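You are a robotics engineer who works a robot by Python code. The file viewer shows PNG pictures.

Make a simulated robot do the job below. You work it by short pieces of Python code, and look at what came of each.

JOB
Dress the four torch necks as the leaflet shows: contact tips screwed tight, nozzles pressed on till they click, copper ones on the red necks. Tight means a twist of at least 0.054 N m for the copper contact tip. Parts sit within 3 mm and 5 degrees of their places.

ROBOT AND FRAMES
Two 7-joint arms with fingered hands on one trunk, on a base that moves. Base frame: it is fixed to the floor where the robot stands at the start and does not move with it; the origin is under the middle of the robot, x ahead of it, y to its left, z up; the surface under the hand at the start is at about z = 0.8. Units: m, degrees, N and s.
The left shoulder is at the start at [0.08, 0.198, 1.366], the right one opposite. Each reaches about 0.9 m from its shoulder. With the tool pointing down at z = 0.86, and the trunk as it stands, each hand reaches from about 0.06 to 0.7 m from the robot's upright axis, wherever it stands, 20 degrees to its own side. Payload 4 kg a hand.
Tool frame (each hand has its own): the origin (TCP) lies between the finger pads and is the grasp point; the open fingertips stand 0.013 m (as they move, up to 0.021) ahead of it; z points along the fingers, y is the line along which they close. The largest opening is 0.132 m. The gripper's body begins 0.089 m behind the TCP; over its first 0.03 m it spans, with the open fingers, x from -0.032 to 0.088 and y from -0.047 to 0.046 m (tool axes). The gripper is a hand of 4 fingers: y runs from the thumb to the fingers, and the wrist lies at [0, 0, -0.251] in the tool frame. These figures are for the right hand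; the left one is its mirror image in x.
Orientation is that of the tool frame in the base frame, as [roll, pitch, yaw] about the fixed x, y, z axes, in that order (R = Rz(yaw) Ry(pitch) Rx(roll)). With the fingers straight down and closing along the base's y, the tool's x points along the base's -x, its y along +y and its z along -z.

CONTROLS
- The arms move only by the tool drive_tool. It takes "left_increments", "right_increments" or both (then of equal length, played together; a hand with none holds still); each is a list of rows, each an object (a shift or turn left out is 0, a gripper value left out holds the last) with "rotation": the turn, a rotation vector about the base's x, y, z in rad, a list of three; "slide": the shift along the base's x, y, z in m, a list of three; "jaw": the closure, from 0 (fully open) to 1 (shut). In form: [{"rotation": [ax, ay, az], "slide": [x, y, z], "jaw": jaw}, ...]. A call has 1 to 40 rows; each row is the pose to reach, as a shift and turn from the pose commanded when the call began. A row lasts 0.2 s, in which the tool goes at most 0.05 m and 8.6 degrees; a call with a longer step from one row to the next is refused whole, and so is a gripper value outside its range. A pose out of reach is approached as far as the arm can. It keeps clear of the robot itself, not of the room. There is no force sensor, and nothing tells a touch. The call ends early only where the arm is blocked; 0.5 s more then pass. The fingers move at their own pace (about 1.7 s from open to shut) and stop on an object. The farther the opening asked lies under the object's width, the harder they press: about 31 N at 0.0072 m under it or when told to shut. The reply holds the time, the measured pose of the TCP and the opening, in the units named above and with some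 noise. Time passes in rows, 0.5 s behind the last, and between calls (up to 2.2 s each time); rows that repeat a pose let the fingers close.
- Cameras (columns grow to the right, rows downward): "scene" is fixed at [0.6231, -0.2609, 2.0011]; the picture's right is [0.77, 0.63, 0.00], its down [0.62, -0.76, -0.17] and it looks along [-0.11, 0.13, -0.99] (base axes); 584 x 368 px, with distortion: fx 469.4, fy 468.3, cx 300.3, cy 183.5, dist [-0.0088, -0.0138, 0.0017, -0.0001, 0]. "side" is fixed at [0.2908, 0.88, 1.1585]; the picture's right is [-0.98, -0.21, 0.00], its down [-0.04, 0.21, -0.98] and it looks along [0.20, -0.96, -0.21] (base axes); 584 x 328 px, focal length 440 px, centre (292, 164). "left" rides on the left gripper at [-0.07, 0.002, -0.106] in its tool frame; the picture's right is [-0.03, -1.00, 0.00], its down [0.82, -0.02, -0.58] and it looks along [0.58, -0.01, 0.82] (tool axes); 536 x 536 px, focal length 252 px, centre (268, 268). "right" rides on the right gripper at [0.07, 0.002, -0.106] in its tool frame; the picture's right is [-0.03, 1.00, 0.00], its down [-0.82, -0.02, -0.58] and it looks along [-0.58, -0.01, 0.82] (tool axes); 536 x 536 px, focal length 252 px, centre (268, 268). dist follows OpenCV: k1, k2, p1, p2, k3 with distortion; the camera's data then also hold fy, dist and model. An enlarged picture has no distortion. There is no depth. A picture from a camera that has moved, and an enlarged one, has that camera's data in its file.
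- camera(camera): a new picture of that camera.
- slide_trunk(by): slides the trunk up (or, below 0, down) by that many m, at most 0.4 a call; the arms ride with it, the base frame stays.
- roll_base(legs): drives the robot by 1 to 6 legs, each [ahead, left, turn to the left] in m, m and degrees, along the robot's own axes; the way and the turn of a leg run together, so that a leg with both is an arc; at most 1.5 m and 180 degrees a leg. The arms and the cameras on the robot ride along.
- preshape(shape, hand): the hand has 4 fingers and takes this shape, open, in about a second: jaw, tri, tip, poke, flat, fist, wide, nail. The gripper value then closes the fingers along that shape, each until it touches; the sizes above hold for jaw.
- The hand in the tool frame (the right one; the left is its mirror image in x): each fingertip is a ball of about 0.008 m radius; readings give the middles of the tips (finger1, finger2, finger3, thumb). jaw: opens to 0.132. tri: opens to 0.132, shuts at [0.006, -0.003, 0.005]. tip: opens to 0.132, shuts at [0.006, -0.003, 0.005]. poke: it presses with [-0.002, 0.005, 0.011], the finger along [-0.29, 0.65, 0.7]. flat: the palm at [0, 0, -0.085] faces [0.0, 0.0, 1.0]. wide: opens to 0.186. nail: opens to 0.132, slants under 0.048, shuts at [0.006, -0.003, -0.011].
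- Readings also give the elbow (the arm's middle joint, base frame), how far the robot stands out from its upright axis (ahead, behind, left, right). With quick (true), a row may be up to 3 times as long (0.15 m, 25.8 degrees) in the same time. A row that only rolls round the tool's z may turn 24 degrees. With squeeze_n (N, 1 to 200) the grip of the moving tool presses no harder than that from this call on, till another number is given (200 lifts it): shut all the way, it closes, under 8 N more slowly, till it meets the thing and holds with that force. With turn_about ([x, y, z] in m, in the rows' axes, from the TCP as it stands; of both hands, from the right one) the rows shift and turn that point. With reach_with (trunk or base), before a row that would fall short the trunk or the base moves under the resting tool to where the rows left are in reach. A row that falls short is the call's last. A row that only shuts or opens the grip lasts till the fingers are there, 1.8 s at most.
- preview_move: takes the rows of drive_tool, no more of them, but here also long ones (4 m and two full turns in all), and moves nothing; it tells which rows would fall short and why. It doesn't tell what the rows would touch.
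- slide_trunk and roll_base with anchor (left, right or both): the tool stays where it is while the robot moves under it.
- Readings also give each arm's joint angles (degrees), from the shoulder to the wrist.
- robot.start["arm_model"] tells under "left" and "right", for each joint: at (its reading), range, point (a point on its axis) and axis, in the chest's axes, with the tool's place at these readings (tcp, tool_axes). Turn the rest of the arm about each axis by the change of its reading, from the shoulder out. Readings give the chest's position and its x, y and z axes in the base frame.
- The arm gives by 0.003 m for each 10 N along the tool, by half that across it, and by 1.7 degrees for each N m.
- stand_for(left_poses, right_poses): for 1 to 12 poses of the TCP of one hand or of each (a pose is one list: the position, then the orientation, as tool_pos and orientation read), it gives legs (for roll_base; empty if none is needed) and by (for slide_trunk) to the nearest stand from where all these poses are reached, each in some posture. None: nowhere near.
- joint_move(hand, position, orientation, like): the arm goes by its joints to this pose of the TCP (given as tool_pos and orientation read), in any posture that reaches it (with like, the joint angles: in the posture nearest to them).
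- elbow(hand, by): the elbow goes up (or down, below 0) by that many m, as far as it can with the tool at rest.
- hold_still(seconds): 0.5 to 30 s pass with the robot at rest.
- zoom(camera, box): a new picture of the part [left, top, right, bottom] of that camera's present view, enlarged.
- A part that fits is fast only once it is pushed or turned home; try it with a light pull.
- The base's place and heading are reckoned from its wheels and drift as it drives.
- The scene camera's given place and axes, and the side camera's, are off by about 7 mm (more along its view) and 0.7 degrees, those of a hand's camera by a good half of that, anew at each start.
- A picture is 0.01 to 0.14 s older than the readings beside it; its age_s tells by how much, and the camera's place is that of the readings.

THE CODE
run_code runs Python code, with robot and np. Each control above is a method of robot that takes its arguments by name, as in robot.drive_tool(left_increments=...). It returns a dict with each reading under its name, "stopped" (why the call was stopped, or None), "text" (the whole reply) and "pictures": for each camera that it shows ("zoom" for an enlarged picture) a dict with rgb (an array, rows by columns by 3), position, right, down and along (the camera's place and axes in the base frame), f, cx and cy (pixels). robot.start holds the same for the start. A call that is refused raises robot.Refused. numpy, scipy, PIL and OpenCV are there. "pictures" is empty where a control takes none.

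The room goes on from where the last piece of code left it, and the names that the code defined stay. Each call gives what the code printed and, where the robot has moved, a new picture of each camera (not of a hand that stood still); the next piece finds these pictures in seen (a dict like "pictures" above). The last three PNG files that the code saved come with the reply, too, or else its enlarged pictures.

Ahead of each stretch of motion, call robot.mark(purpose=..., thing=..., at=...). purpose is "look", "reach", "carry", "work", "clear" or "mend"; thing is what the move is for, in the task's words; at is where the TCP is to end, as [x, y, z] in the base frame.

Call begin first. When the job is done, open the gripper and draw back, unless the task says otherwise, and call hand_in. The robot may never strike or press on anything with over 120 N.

Request:
begin()

```text
The code runs in /workdir/runs/start0.
t: 0.0
left_tool_pos: [0.3635, 0.1349, 0.9973]
left_orientation: [-180.0, 0.0, 179.9]
left_grip_width: 0.1319
left_shape: jaw
left_fingertips: [[-0.0178, 0.0742, 0.0056], [0.0181, 0.0741, 0.0053], [0.0183, -0.074, 0.0054], [-0.0184, -0.0742, 0.0046]]
left_joint angles: [-12.4, -50.7, 87.7, 79.0, 112.2, 156.9, -145.3]
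left_elbow: [0.08, 0.1976, 1.1474]
right_tool_pos: [0.3579, -0.1511, 1.0154]
right_orientation: [-179.9, 0.0, -180.0]
right_grip_width: 0.1319
right_shape: jaw
right_fingertips: [[0.0176, 0.0739, 0.0046], [-0.0178, 0.0739, 0.0047], [-0.0181, -0.0739, 0.0049], [0.0184, -0.0738, 0.0048]]
right_joint angles: [-9.6, -54.2, 91.9, 80.4, 105.8, 163.9, 25.4]
right_elbow: [0.073, -0.1972, 1.157]
trunk travel left (down, up): [-0.775, 0.065]
robot x, y, heading: [-0.001, 0.004, 0.3]
stands out: [0.459, 0.275, 0.289, 0.281]
chest position: [0.0016, -0.0002, 1.3645]
chest axes: [[1.0, 0.0, -0.0008], [0.0, 1.0, 0.0], [0.0008, 0.0, 1.0]]
at 0 s; pictures: scene, right, left, side
```

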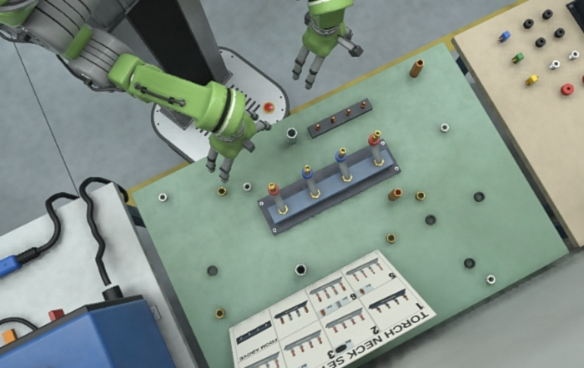

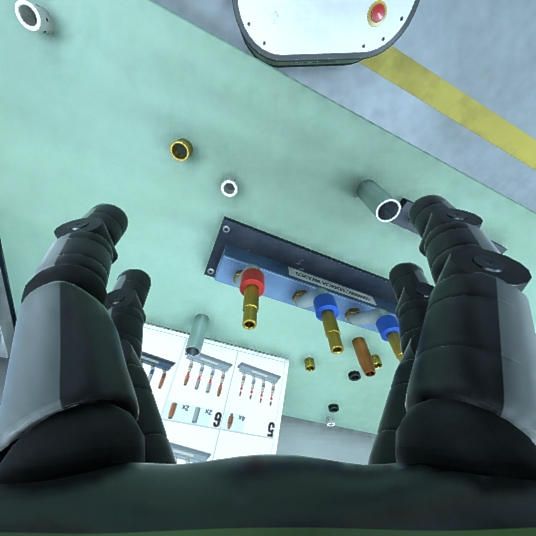

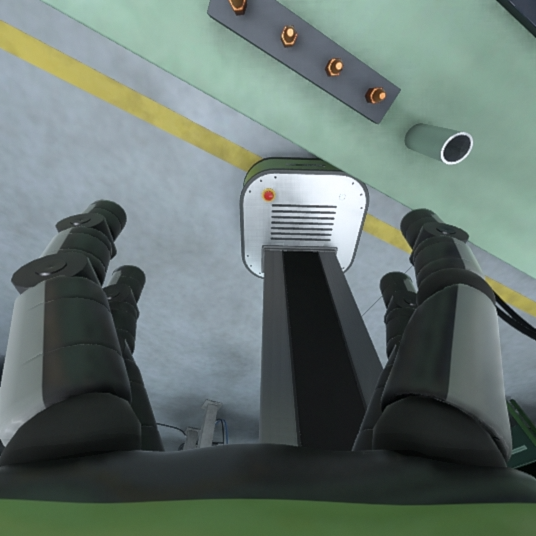

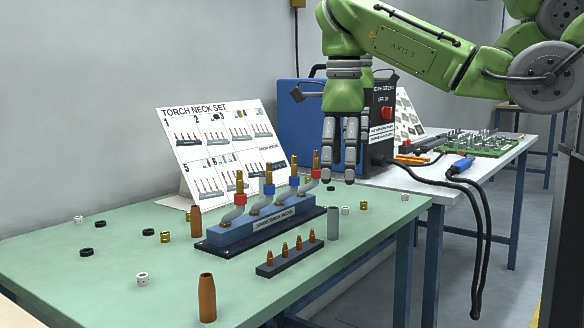

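```python
from PIL import Image
import cv2
def save(name,rgb): Image.fromarray(np.asarray(rgb)).save(name)
r=robot.zoom(camera="side",box=[150,90,300,215]); save('a.png',r['pictures']['zoom']['rgb'])
print(r['text'], r['pictures']['zoom']['rgb'].shape)
r=robot.zoom(camera="scene",box=[220,240,450,368]); save('b.png',np.rot90(r['pictures']['zoom']['rgb'],2))
print(r['pictures']['zoom']['rgb'].shape)
print(robot.start.keys())
print(robot.start['arm_model'])
```

```text
2.62 times; it has an f, cx and cy of its own (328, 584, 3)
(372, 584, 3)
dict_keys(['stopped', 'text', 't', 'left_tool_pos', 'left_orientation', 'left_grip_width', 'left_shape', 'left_fingertips', 'left_joint angles', 'left_elbow', 'right_tool_pos', 'right_orientation', 'right_grip_width', 'right_shape', 'right_fingertips', 'right_joint angles', 'right_elbow', 'trunk travel left (down, up)', 'robot x, y, heading', 'stands out', 'chest position', 'chest axes', 'pictures', 'arm_model'])
{'left': {'at': [-12.43, -50.67, 87.74, 79.02, 112.25, 156.86, -145.33], 'range': [[-107.0, 107.0], [-66.0, 124.0], [-26.0, 95.0], [2.0, 147.0], [-164.0, 164.0], [-164.0, 164.0], [-172.0, 172.0]], 'point': [[0.0788, 0.1976, 0.1002], [0.0788, 0.1976, 0.0002], [-0.0479, 0.2256, -0.1063], [0.0791, 0.1976, -0.2185], [0.1802, 0.1753, -0.2079], [0.3621, 0.1352, -0.1165], [0.3622, 0.1352, -0.1865]], 'axis': [[-0.0008, 0.0, 1.0], [-0.2153, -0.9765, -0.0001], [-0.2153, -0.9765, -0.0001], [-0.2153, -0.9765, -0.0001], [-0.8767, 0.1934, -0.4405], [-0.7127, 0.4927, 0.4993], [-0.0013, -0.0001, 1.0]], 'slides': [False, False, False, False, False, False, False], 'tcp': [0.3624, 0.1352, -0.3678], 'tool_axes': [[-1.0, 0.0003, -0.0013], [0.0003, 1.0, 0.0001], [0.0013, 0.0001, -1.0]]}, 'right': {'at': [-9.57, -54.24, 91.87, 80.42, 105.82, 163.87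, 25.4], 'range': [[-107.0, 107.0], [-66.0, 124.0], [-26.0, 95.0], [2.0, 147.0], [-164.0, 164.0], [-164.0, 164.0], [-172.0, 172.0]], 'point': [[0.0788, -0.1975, 0.1003], [0.0788, -0.1975, 0.0002], [-0.0555, -0.2201, -0.098], [0.0739, -0.1983, -0.2089], [0.1755, -0.1812, -0.1947], [0.356, -0.1507, -0.097], [0.3561, -0.1507, -0.167]], 'axis': [[0.0008, 0.0, -1.0], [0.1663, -0.9861, 0.0002], [0.1663, -0.9861, 0.0002], [0.1663, -0.9861, 0.0002], [0.8698, 0.1468, 0.471], [0.7828, 0.3714, -0.4994], [0.001, 0.0, -1.0]], 'slides': [False, False, False, False, False, False, False], 'tcp': [0.3563, -0.1507, -0.3483], 'tool_axes': [[-1.0, 0.0001, -0.001], [0.0001, 1.0, 0.0], [0.001, 0.0, -1.0]]}}
at 0 s; pictures: a.png, b.png
```

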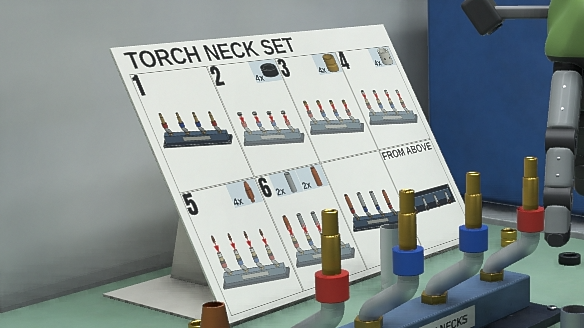

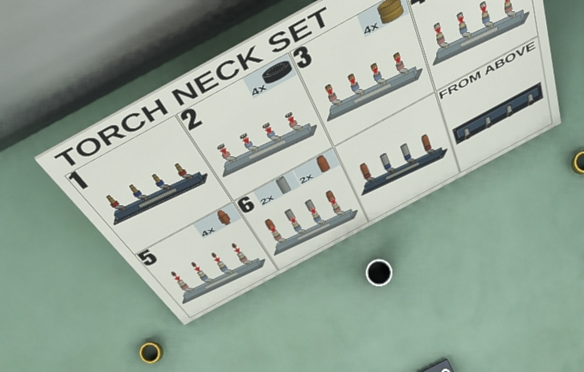

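```python
def Z(cam,box,name=None,rot=0,scale=1):
    r=robot.zoom(camera=cam,box=box); p=r['pictures']['zoom']
    im=np.rot90(p['rgb'],rot)
    if scale!=1: im=cv2.resize(np.ascontiguousarray(im),None,fx=scale,fy=scale,interpolation=cv2.INTER_CUBIC)
    if name: save(name,im)
    return p
Z('side',[165,103,262,158],'a.png',scale=2)
Z('side',[175,150,272,205],'b.png',scale=2)
Z('side',[215,103,312,158],'c.png',scale=2)
```

```text
at 0 s; pictures: a.png, b.png, c.png
```

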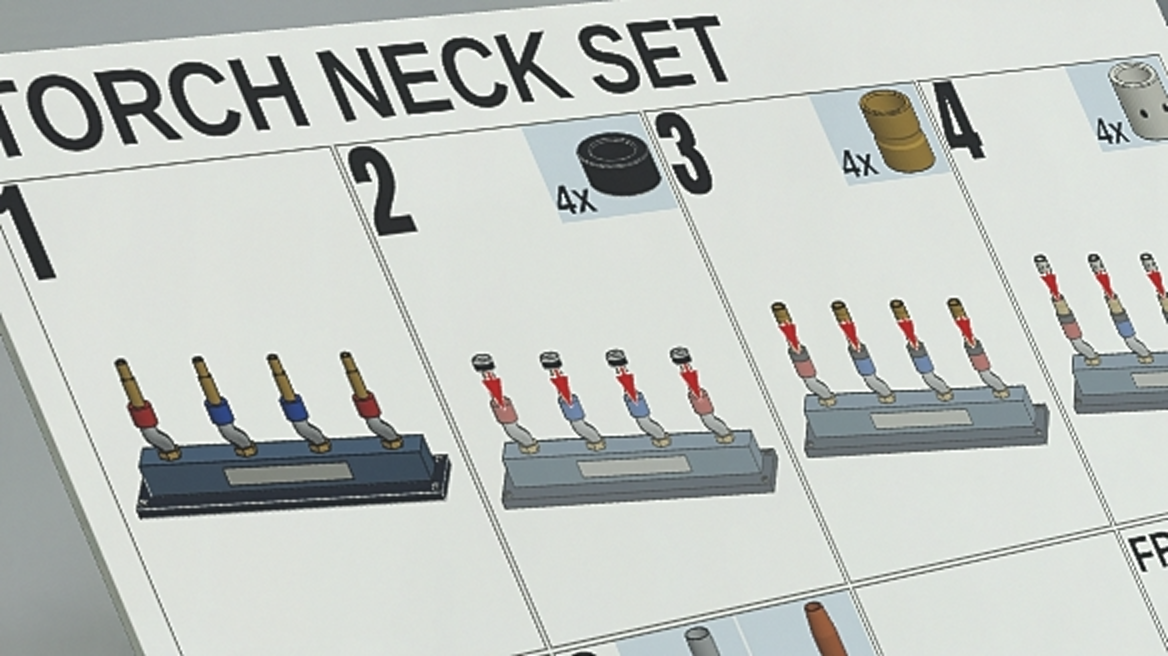

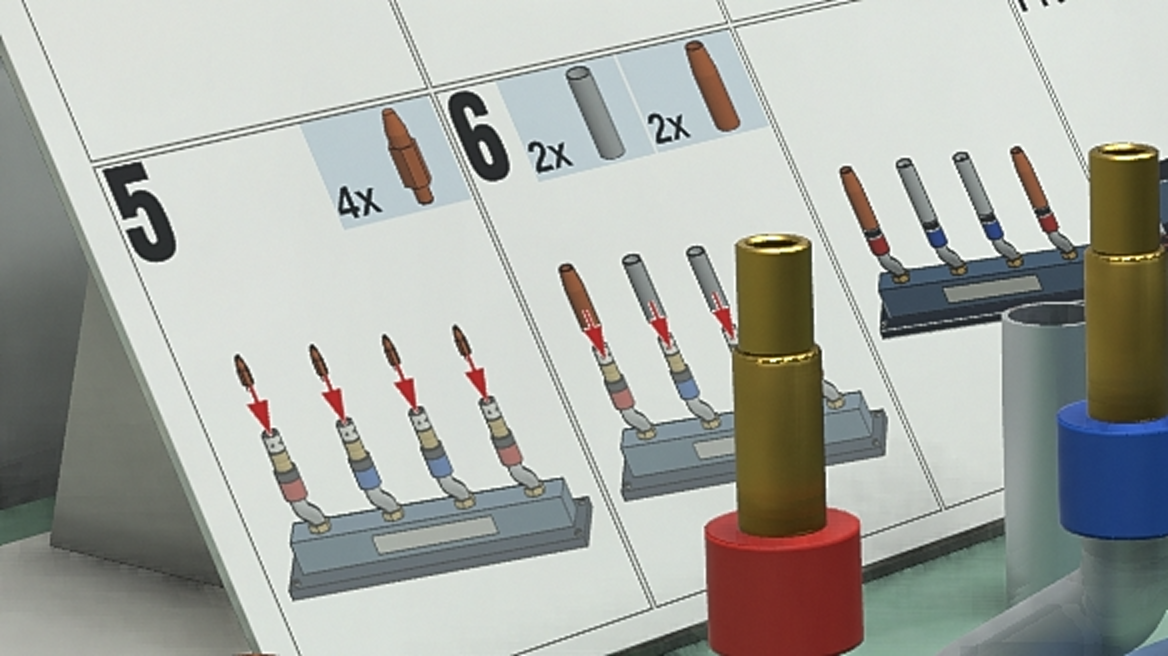

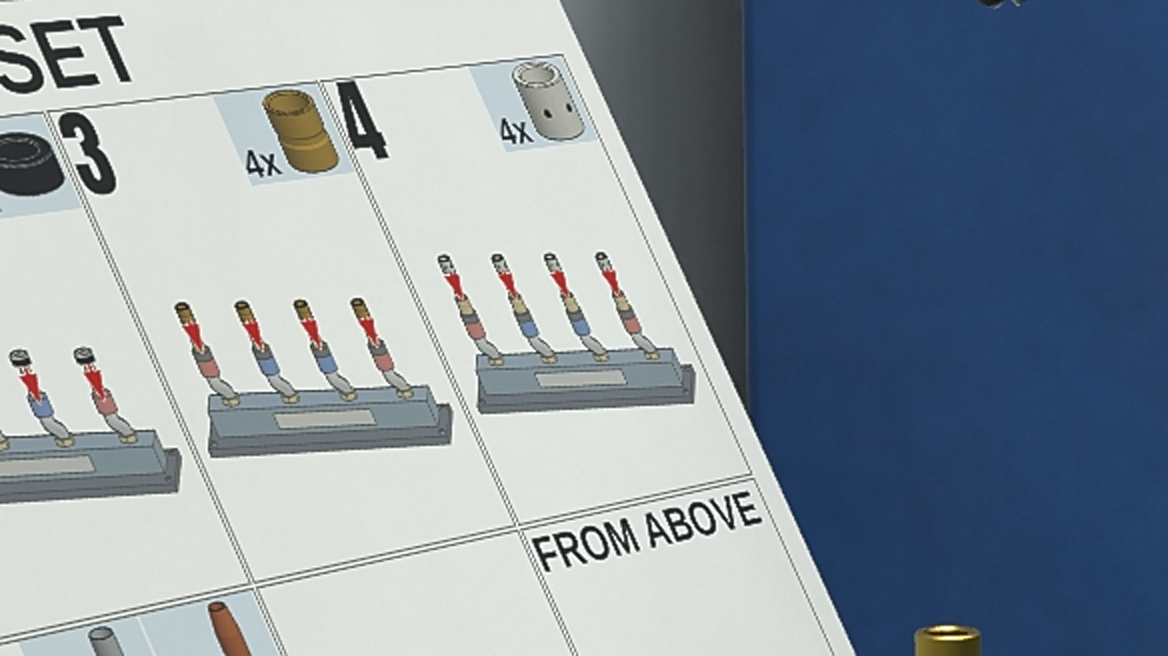

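```python
Z('scene',[310,275,410,338],'a.png',rot=2,scale=2)
Z('scene',[255,305,355,368],'b.png',rot=2,scale=2)
Z('scene',[290,250,390,313],'c.png',rot=2,scale=2)
```

```text
at 0 s; pictures: a.png, b.png, c.png
```

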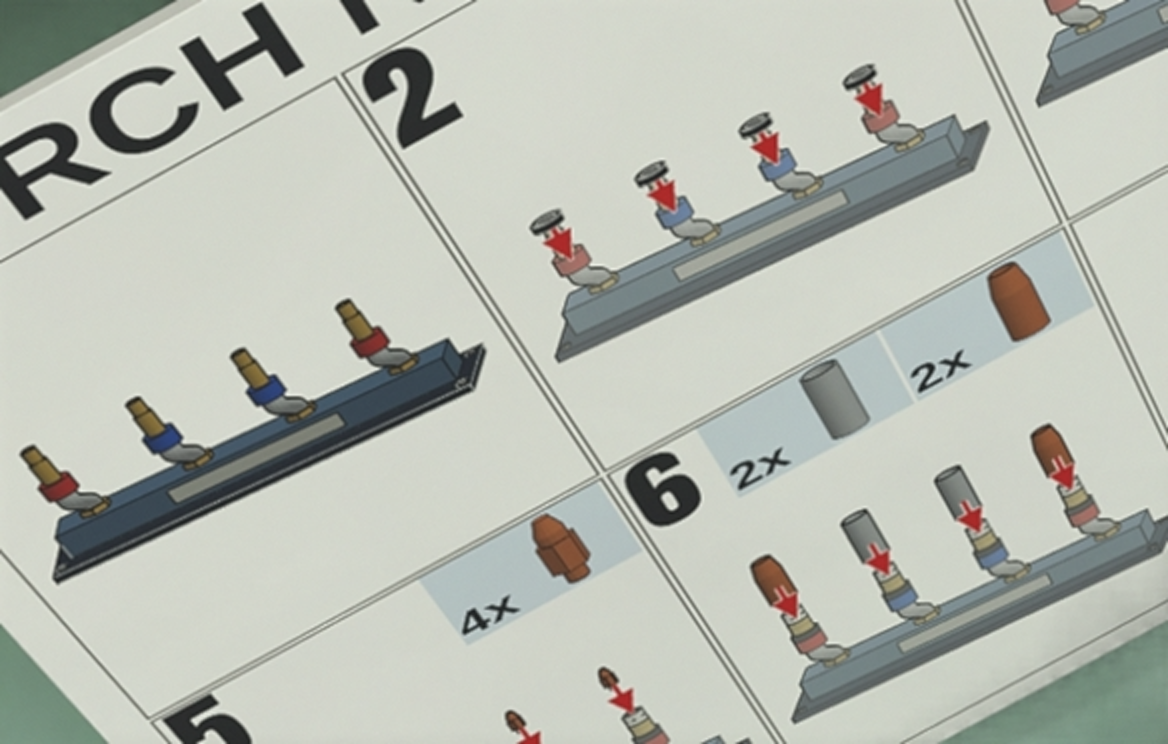

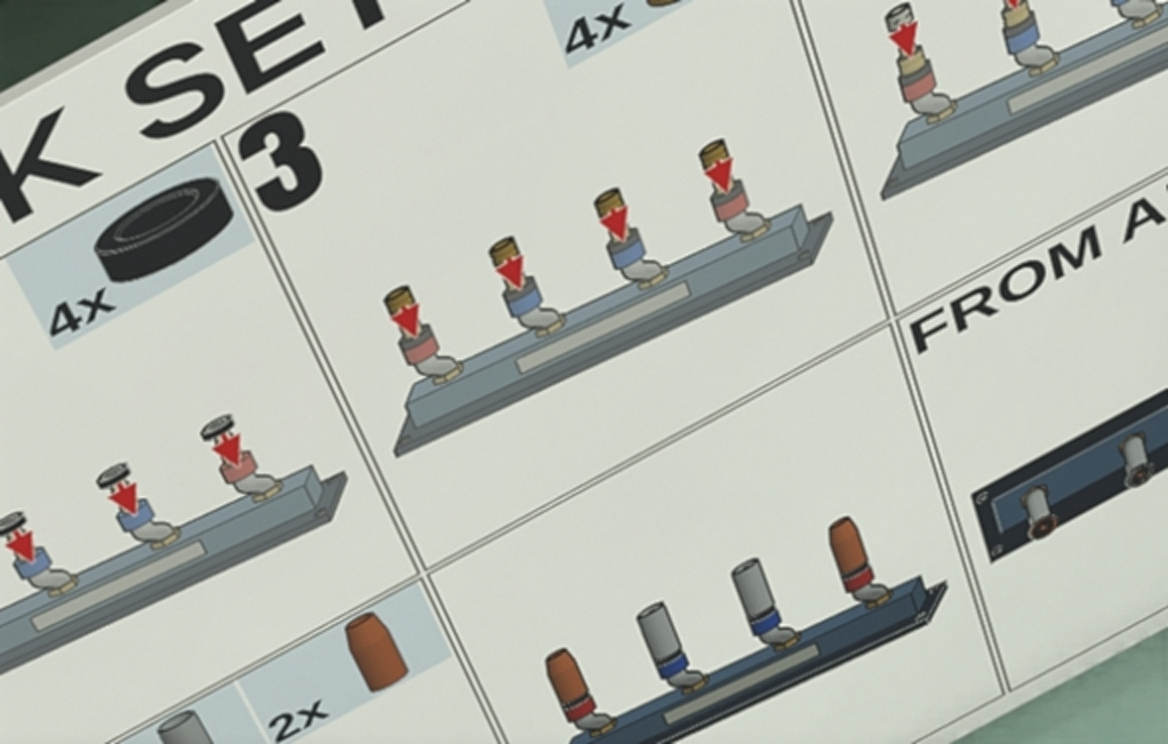

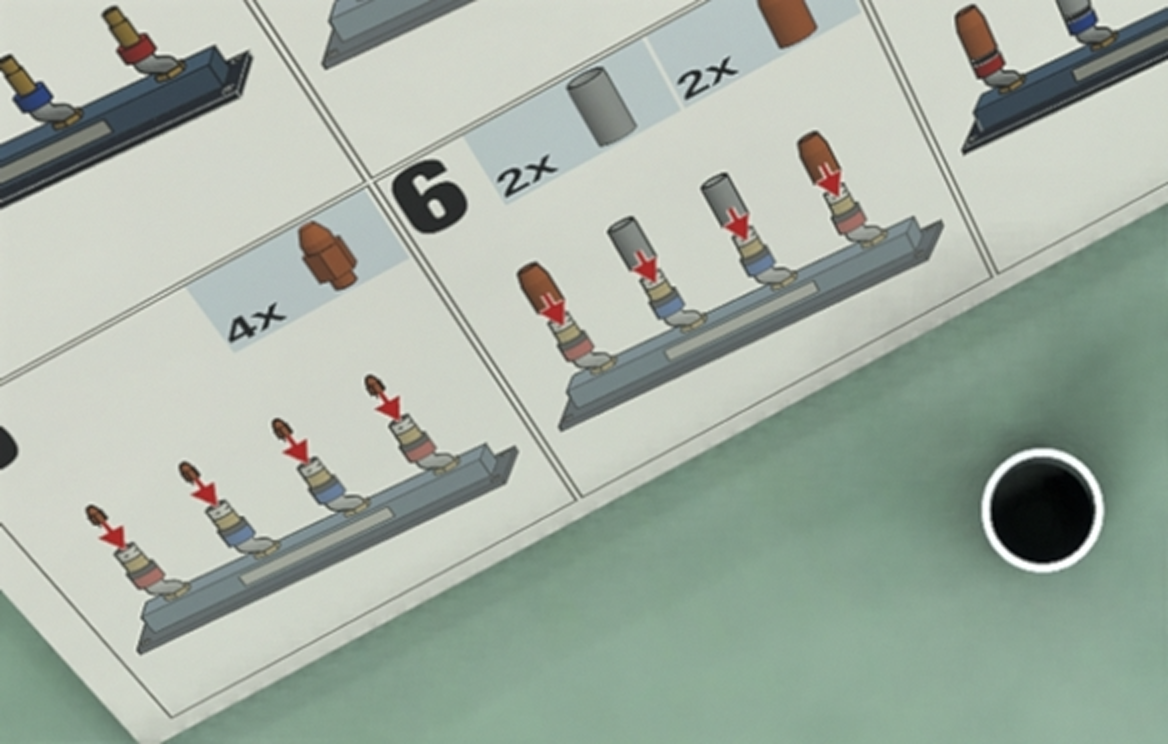

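```python
Z('scene',[120,150,330,340],'a.png',scale=2)
Z('scene',[340,150,560,310],'b.png',scale=2)
Z('scene',[270,40,490,190],'c.png',scale=2)
```

```text
at 0 s; pictures: a.png, b.png, c.png
```

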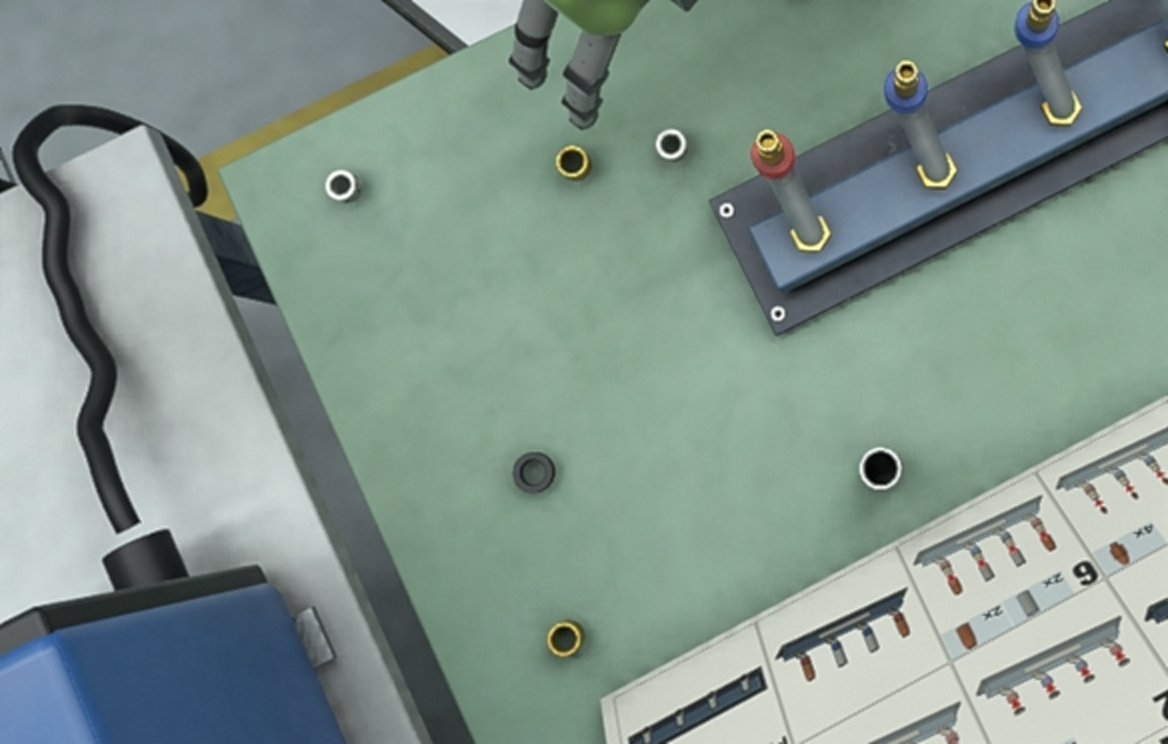

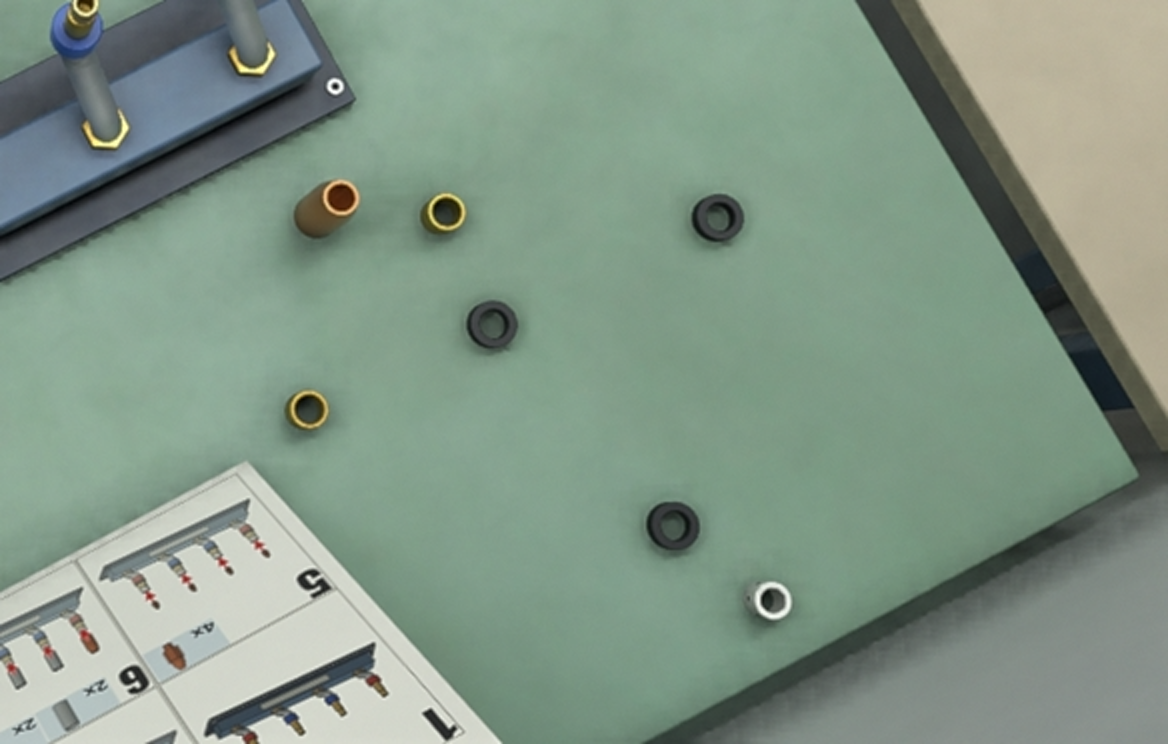

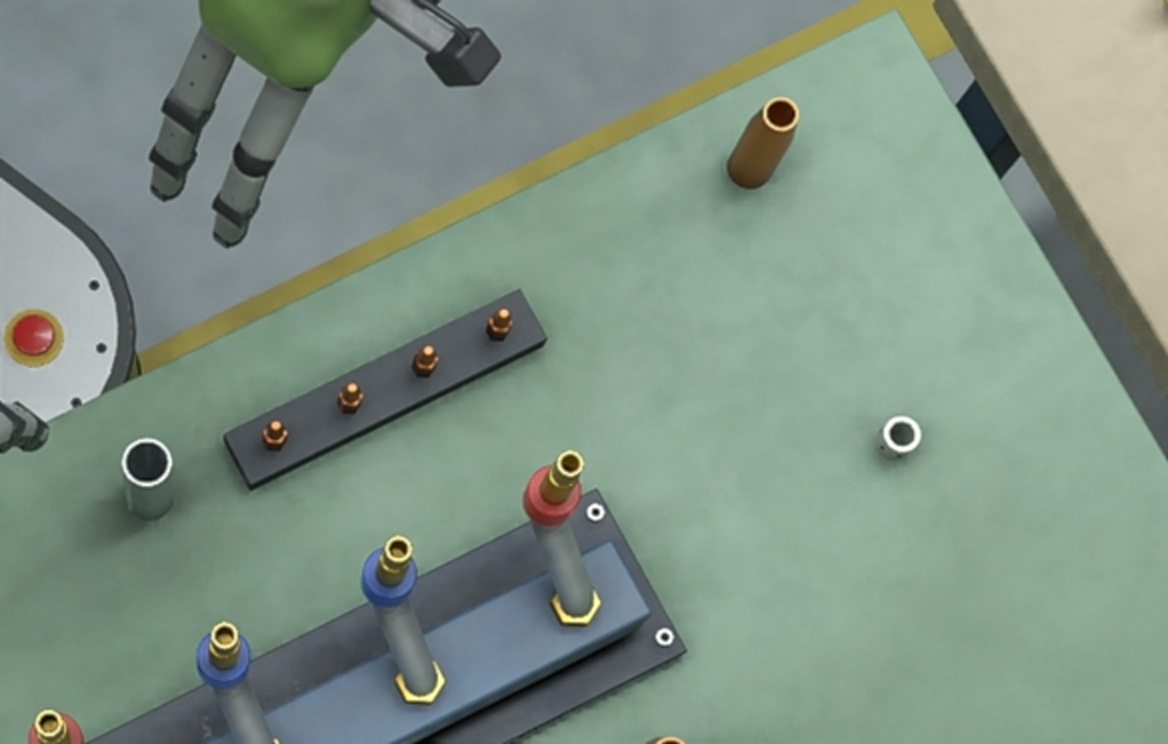

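```python
Z('side',[60,190,230,300],'a.png',scale=2)
Z('side',[185,140,355,290],'b.png',scale=2)
Z('side',[290,160,430,250],'c.png',scale=2)
```

```text
at 0 s; pictures: a.png, b.png, c.png
```

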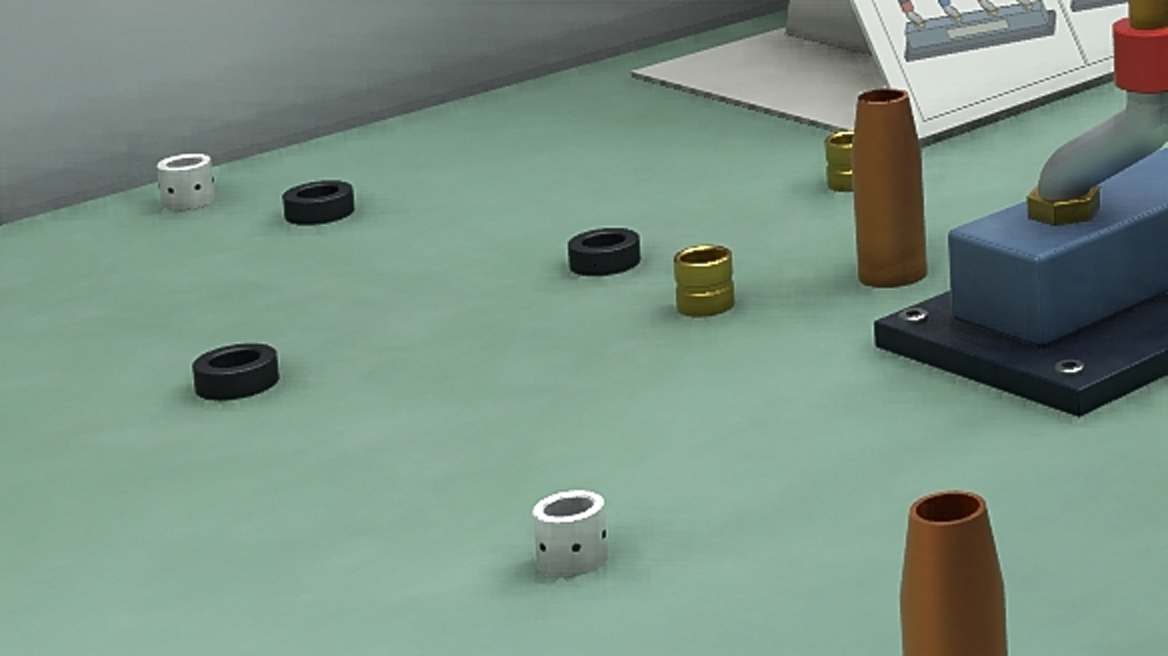

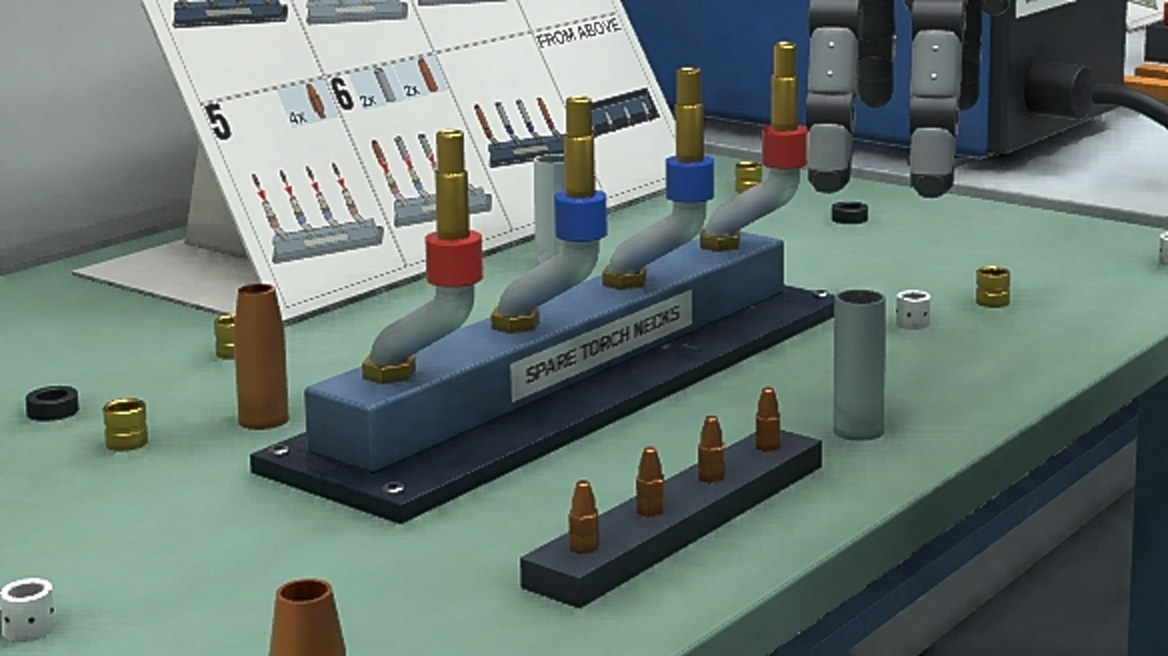

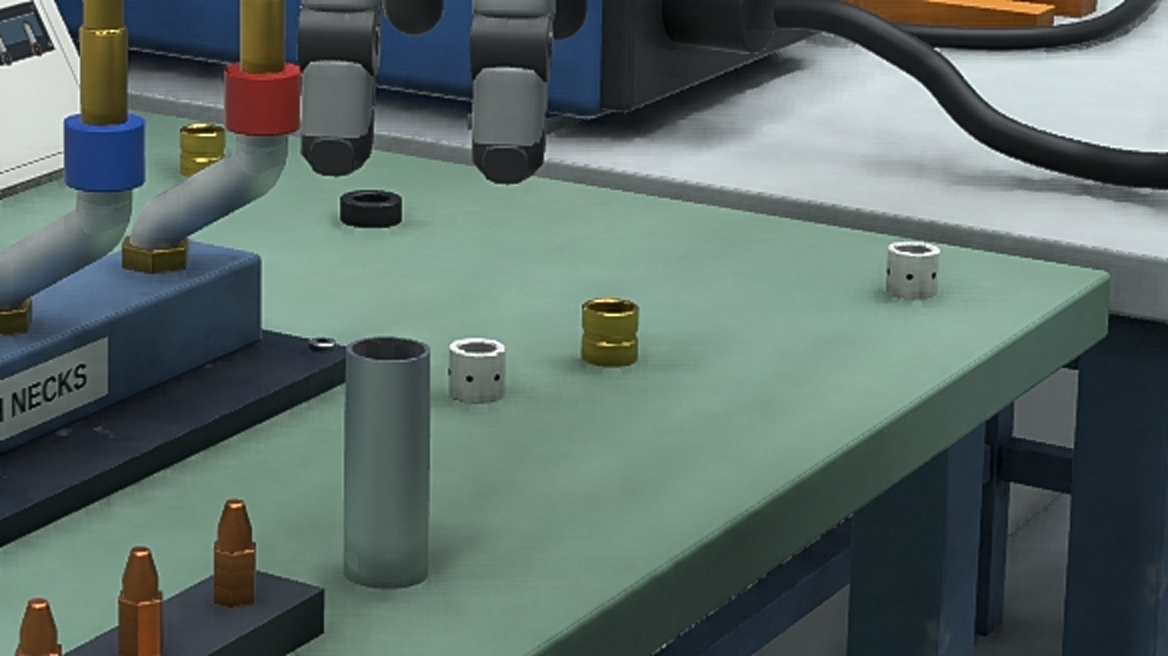

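```python
for k,p in robot.start['pictures'].items():
    print(k,{a:(b if a!='rgb' else b.shape) for a,b in p.items()})
p=Z('right',[200,240,420,400],'a.png',scale=2); print({a:(b if a!='rgb' else b.shape) for a,b in p.items()})
p=Z('left',[200,0,480,180],'b.png',scale=2); print({a:(b if a!='rgb' else b.shape) for a,b in p.items()})
p=Z('scene',[250,150,350,213],'c.png',scale=2); print({a:(b if a!='rgb' else b.shape) for a,b in p.items()})
import os; print(os.listdir('.'))
```

```text
scene {'position': array([ 0.6231, -0.2609,  2.0011]), 'right': array([0.7738, 0.6335, 0.    ]), 'down': array([ 0.6244, -0.7627, -0.1687]), 'along': array([-0.1068,  0.1305, -0.9857]), 'f': 469.4, 'cx': 300.3, 'cy': 183.5, 'fy': 468.3, 'dist': array([-0.0088, -0.0138,  0.0017, -0.0001,  0.    ]), 'model': 'radial', 'age_s': 0.13, 'rgb': (368, 584, 3)}
right {'position': array([ 0.29  , -0.1496,  1.1238]), 'right': array([0.0262, 0.9997, 0.0011]), 'down': array([ 0.8175, -0.0221,  0.5755]), 'along': array([ 0.5753, -0.0142, -0.8178]), 'f': 251.5, 'cx': 268.0, 'cy': 268.0, 'age_s': 0.125, 'rgb': (536, 536, 3)}
left {'position': array([0.4342, 0.1372, 1.1045]), 'right': array([ 2.480e-02, -9.997e-01, -4.000e-04]), 'down': array([-0.8159, -0.0204,  0.5779]), 'along': array([-0.5777, -0.014 , -0.8161]), 'f': 251.5, 'cx': 268.0, 'cy': 268.0, 'age_s': 0.128, 'rgb': (536, 536, 3)}
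side {'position': array([0.2908, 0.88  , 1.1585]), 'right': array([-0.9778, -0.2093,  0.    ]), 'down': array([-0.0446,  0.2085, -0.977 ]), 'along': array([ 0.2045, -0.9554, -0.2132]), 'f': 439.9, 'cx': 292.0, 'cy': 164.0, 'age_s': 0.134, 'rgb': (328, 584, 3)}
{'position': array([ 0.29  , -0.1496,  1.1238]), 'right': array([0.0262, 0.9997, 0.0011]), 'down': array([ 0.8175, -0.0221,  0.5755]), 'along': array([ 0.5753, -0.0142, -0.8178]), 'f': 612.8, 'cx': 165.7, 'cy': 141.3, 'age_s': 0.125, 'rgb': (536, 536, 3)}
{'position': array([0.4342, 0.1372, 1.1045]), 'right': array([ 2.480e-02, -9.997e-01, -4.000e-04]), 'down': array([-0.8159, -0.0204,  0.5779]), 'along': array([-0.5777, -0.014 , -0.8161]), 'f': 481.5, 'cx': 130.2, 'cy': 513.0, 'age_s': 0.128, 'rgb': (536, 536, 3)}
{'position': array([ 0.6231, -0.2609,  2.0011]), 'right': array([0.7738, 0.6335, 0.    ]), 'down': array([ 0.6244, -0.7627, -0.1687]), 'along': array([-0.1068,  0.1305, -0.9857]), 'f': 2738.8, 'cx': 293.6, 'cy': 197.7, 'age_s': 0.13, 'rgb': (372, 584, 3)}
['now.json', '.link', '.new', 'a.png', '.mark', 'c.png', '.shown', 'printed.txt', 'pics', 'b.png']
at 0 s; pictures: a.png, b.png, c.png
```

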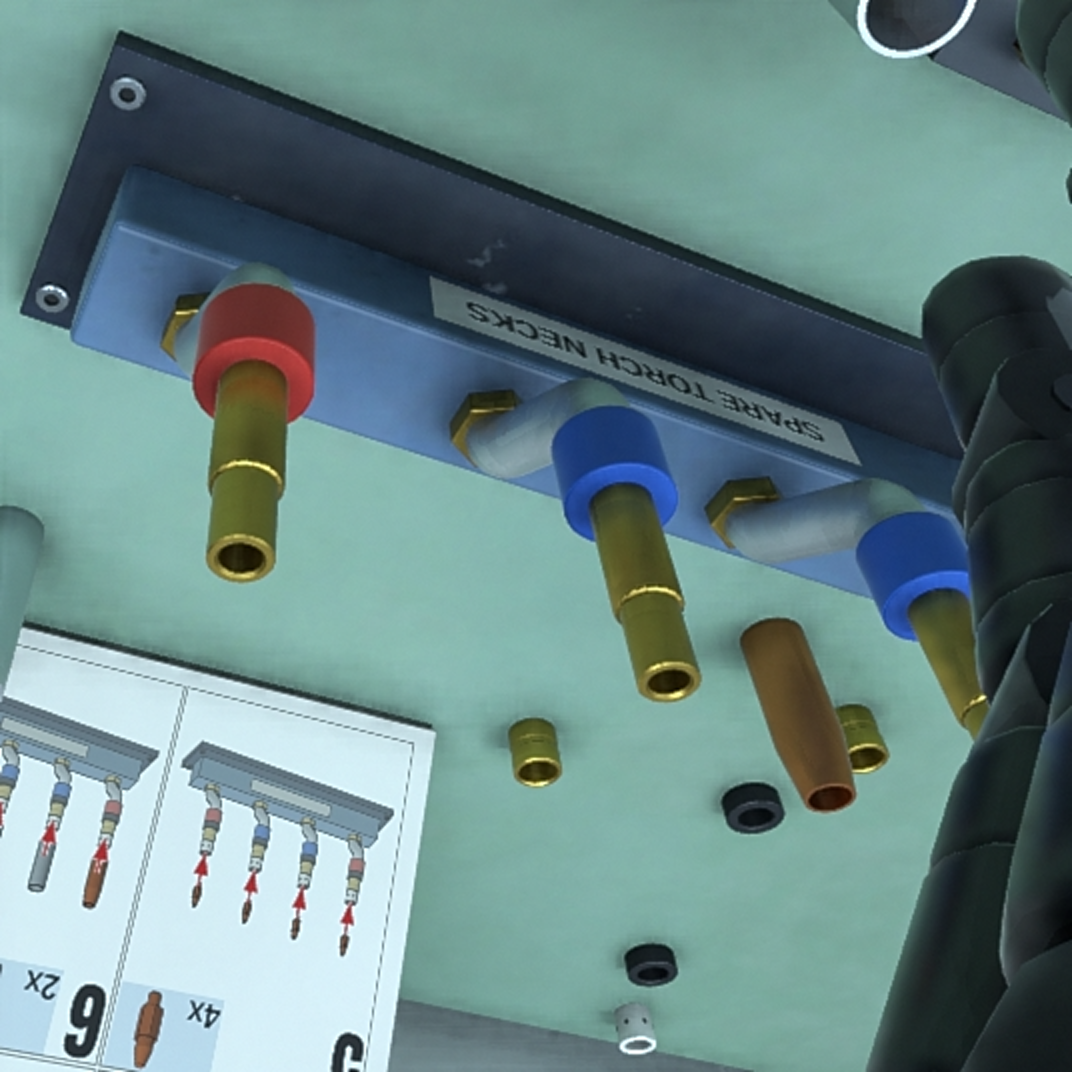

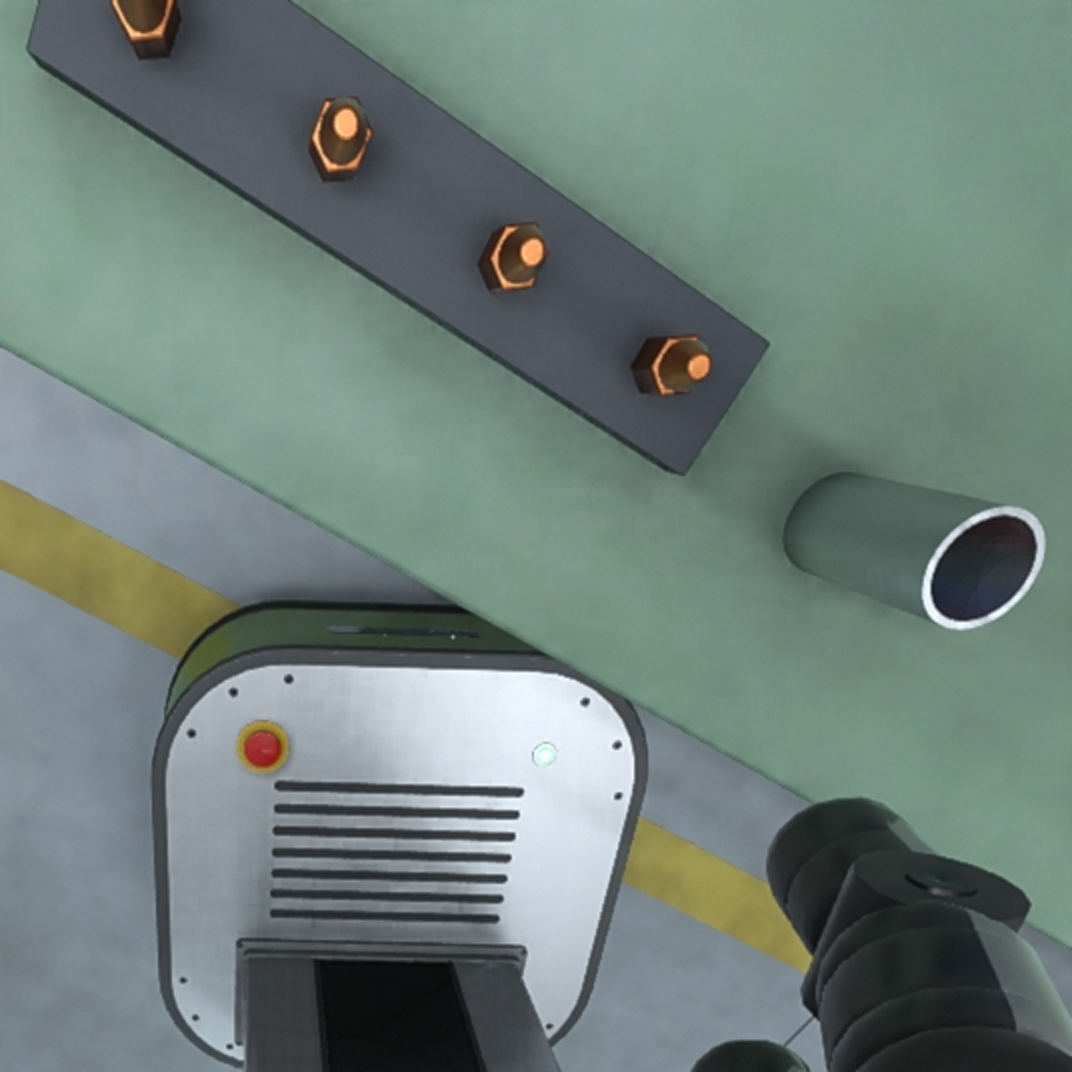

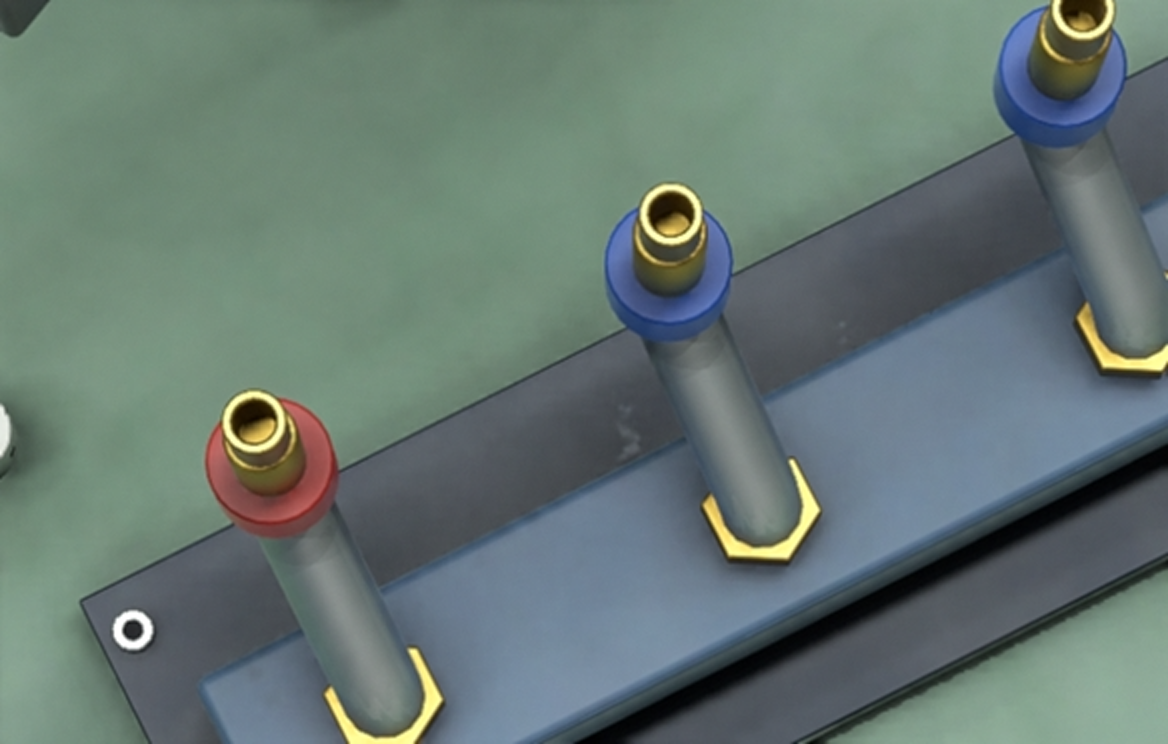

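```python
np.set_printoptions(precision=4,suppress=True,linewidth=160)
from scipy.spatial.transform import Rotation as Rot
from scipy.optimize import least_squares
from scipy import ndimage as ndi
def camR(p):
    M=np.array([p['right'],p['down'],p['along']],float).T
    u,s,vt=np.linalg.svd(M); return u@vt
def ray(p,uv):
    uv=np.atleast_2d(np.array(uv,float))
    if 'dist' in p and p['dist'] is not None:
        K=np.array([[p['f'],0,p['cx']],[0,p.get('fy',p['f']),p['cy']],[0,0,1]])
        n=cv2.undistortPoints(uv.reshape(-1,1,2),K,np.array(p['dist'])).reshape(-1,2)
    else:
        n=np.c_[(uv[:,0]-p['cx'])/p['f'],(uv[:,1]-p['cy'])/p.get('fy',p['f'])]
    d=np.c_[n,np.ones(len(n))]@camR(p).T
    return d/np.linalg.norm(d,axis=1)[:,None]
def proj(p,P):
    P=np.atleast_2d(np.array(P,float)); q=(P-p['position'])@camR(p)
    x=q[:,0]/q[:,2]; y=q[:,1]/q[:,2]
    if 'dist' in p and p['dist'] is not None:
        k1,k2,p1,p2,k3=p['dist']; r2=x*x+y*y; f=1+k1*r2+k2*r2**2+k3*r2**3
        x,y=x*f+2*p1*x*y+p2*(r2+2*x*x), y*f+p1*(r2+2*y*y)+2*p2*x*y
    return np.c_[p['f']*x+p['cx'],p.get('fy',p['f'])*y+p['cy']]
def onz(p,uv,z):
    d=ray(p,uv); t=(z-p['position'][2])/d[:,2]; return p['position']+d*t[:,None]
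def tri(obs):
    A=np.zeros((3,3)); b=np.zeros(3)
    for p,uv in obs:
        d=ray(p,uv)[0]; M=np.eye(3)-np.outer(d,d); A+=M; b+=M@p['position']
    X=np.linalg.solve(A,b)
    return X,[np.linalg.norm(np.cross(X-p['position'],ray(p,uv)[0])) for p,uv in obs]
S0=robot.start['pictures']
rough={ # scene, side (top centres)
'N1':((272.5,186),(316.5,149.8)),'N2':((306.5,167.5),(294.5,155.5)),'N3':((343,150.5),(269.5,162)),'N4':((377.5,133.5),(240,170)),
'K1':((212.5,271),(330.5,186.5)),'K2':((430.5,219.5),(148.5,230)),'K3':((479,196.5),(87,250)),'K4':((470,263),(100.5,222)),
'B1':((222,191),(364,202)),'B2':((219.5,313.5),(307.5,177.3)),'B3':((421,195.5),(165.5,231.5)),'B4':((391,238.5),(189,212)),
'W1':((163,197),(405,194)),'W2':((247,187),(346,207.5)),'W3':((445,127.5),(142.5,274)),'W4':((491,279),(78.5,216.5)),
'G1':((292,133),(333.5,208)),'C1':((398.5,193),(195.5,206)),'C2':((421,63),(207,275.5)),
'T1':((317.5,125),(312.3,228.7)),'T2':((333,118),(299.3,235.3)),'T3':((348.5,111),(285.3,242.3)),'T4':((363.5,104),(270,250)),
}
P0={}
for k,(a,b) in rough.items():
    X,e=tri([(S0['scene'],a),(S0['side'],b)]); P0[k]=X; print(k,X,np.round(e,4))
P0['G2']=onz(S0['scene'],(300.5,270),P0['G1'][2])[0]; print(P0['G2'])
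for uv in [(130,194),(453,42),(571,252),(245,347)]: print(onz(S0['scene'],uv,0.8))
```

```text
N1 [ 0.4599 -0.1682  0.962 ] [0.006 0.006]
N2 [ 0.495  -0.0867  0.9625] [0.0031 0.0031]
N3 [ 0.5333 -0.0041  0.963 ] [0.0042 0.0042]
N4 [0.5705 0.0776 0.9625] [0.0032 0.0032]
K1 [ 0.4559 -0.416   0.8027] [0.0082 0.0082]
K2 [0.8062 0.0343 0.8032] [0.0042 0.0042]
K3 [0.8682 0.1614 0.8034] [0.0038 0.0038]
K4 [0.9478 0.0082 0.8029] [0.0056 0.0056]
B1 [ 0.3444 -0.2464  0.8118] [0.0067 0.0067]
B2 [ 0.5387 -0.4816  0.8118] [0.0076 0.0076]
B3 [0.7483 0.065  0.8158] [0.0048 0.0048]
B4 [ 0.7561 -0.0698  0.8149] [0.0042 0.0042]
W1 [ 0.236  -0.3538  0.8092] [0.0072 0.0072]
W2 [ 0.387  -0.1979  0.8093] [0.0065 0.0065]
W3 [0.691  0.2516 0.813 ] [0.0028 0.0028]
W4 [1.0082 0.0067 0.8122] [0.0064 0.0064]
G1 [ 0.3975 -0.0243  0.8629] [0.0046 0.0046]
C1 [0.6964 0.022  0.863 ] [0.0051 0.0051]
C2 [0.5377 0.33   0.8643] [0.0029 0.0029]
T1 [0.4313 0.0393 0.8368] [0.0029 0.0029]
T2 [0.4504 0.0793 0.8364] [0.0029 0.0029]
T3 [0.4696 0.1194 0.8363] [0.003 0.003]
T4 [0.4884 0.1592 0.8359] [0.0024 0.0024]
[ 0.6329 -0.2721  0.8629]
[[ 0.1691 -0.4024  0.8   ]]
[[0.5669 0.4702 0.8   ]]
[[1.1376 0.1979 0.8   ]]
[[ 0.646  -0.5027  0.8   ]]
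at 0 s; pictures: none, as the robot has not moved
```

```python
import time
SZ={'scene':(584,368),'side':(584,328),'left':(536,536),'right':(536,536)}
CUR=dict(S0)
def zoomat(cam,P,k=6.0,ref=None):
    p=ref or CUR[cam]; u,v=proj(p,P)[0]; W,H=SZ[cam]; w,h=W/k/2,H/k/2
    u=min(max(u,w),W-w); v=min(max(v,h),H-h)
    return robot.zoom(camera=cam,box=[float(u-w),float(v-h),float(u+w),float(v+h)])['pictures']['zoom']
def crop(p,P,half,out=240):
    u,v=proj(p,P)[0]; s=2*half/out
    M=np.array([[s,0,u-half],[0,s,v-half]])
    return cv2.warpAffine(np.asarray(p['rgb']),M,(out,out),flags=cv2.INTER_CUBIC|cv2.WARP_INVERSE_MAP)
def montage(ims,n,name,labels=None):
    ims=[np.ascontiguousarray(i) for i in ims]
    if labels:
        for i,l in zip(ims,labels): cv2.putText(i,str(l),(3,16),cv2.FONT_HERSHEY_SIMPLEX,0.55,(255,0,255),2)
    while len(ims)%n: ims.append(np.zeros_like(ims[0]))
    save(name,np.vstack([np.hstack(ims[i:i+n]) for i in range(0,len(ims),n)]))
ZS={}
t=time.time()
for cam in ['scene','side']:
    for k in P0: ZS[cam,k]=zoomat(cam,P0[k])
print(time.time()-t)
montage([crop(ZS['scene',k],P0[k],60,200) for k in P0],6,'a.png',list(P0))
montage([crop(ZS['side',k],P0[k]-[0,0,0.01],80,200) for k in P0],6,'b.png',list(P0))
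p=ZS['side','N4']; save('c.png',cv2.resize(p['rgb'],None,fx=2,fy=2,interpolation=cv2.INTER_CUBIC)); print(p['f'],p['cx'],p['cy'])
```

```text
36.48830056190491
2637.7 613.7 128.3
at 0 s; pictures: a.png, b.png, c.png
```

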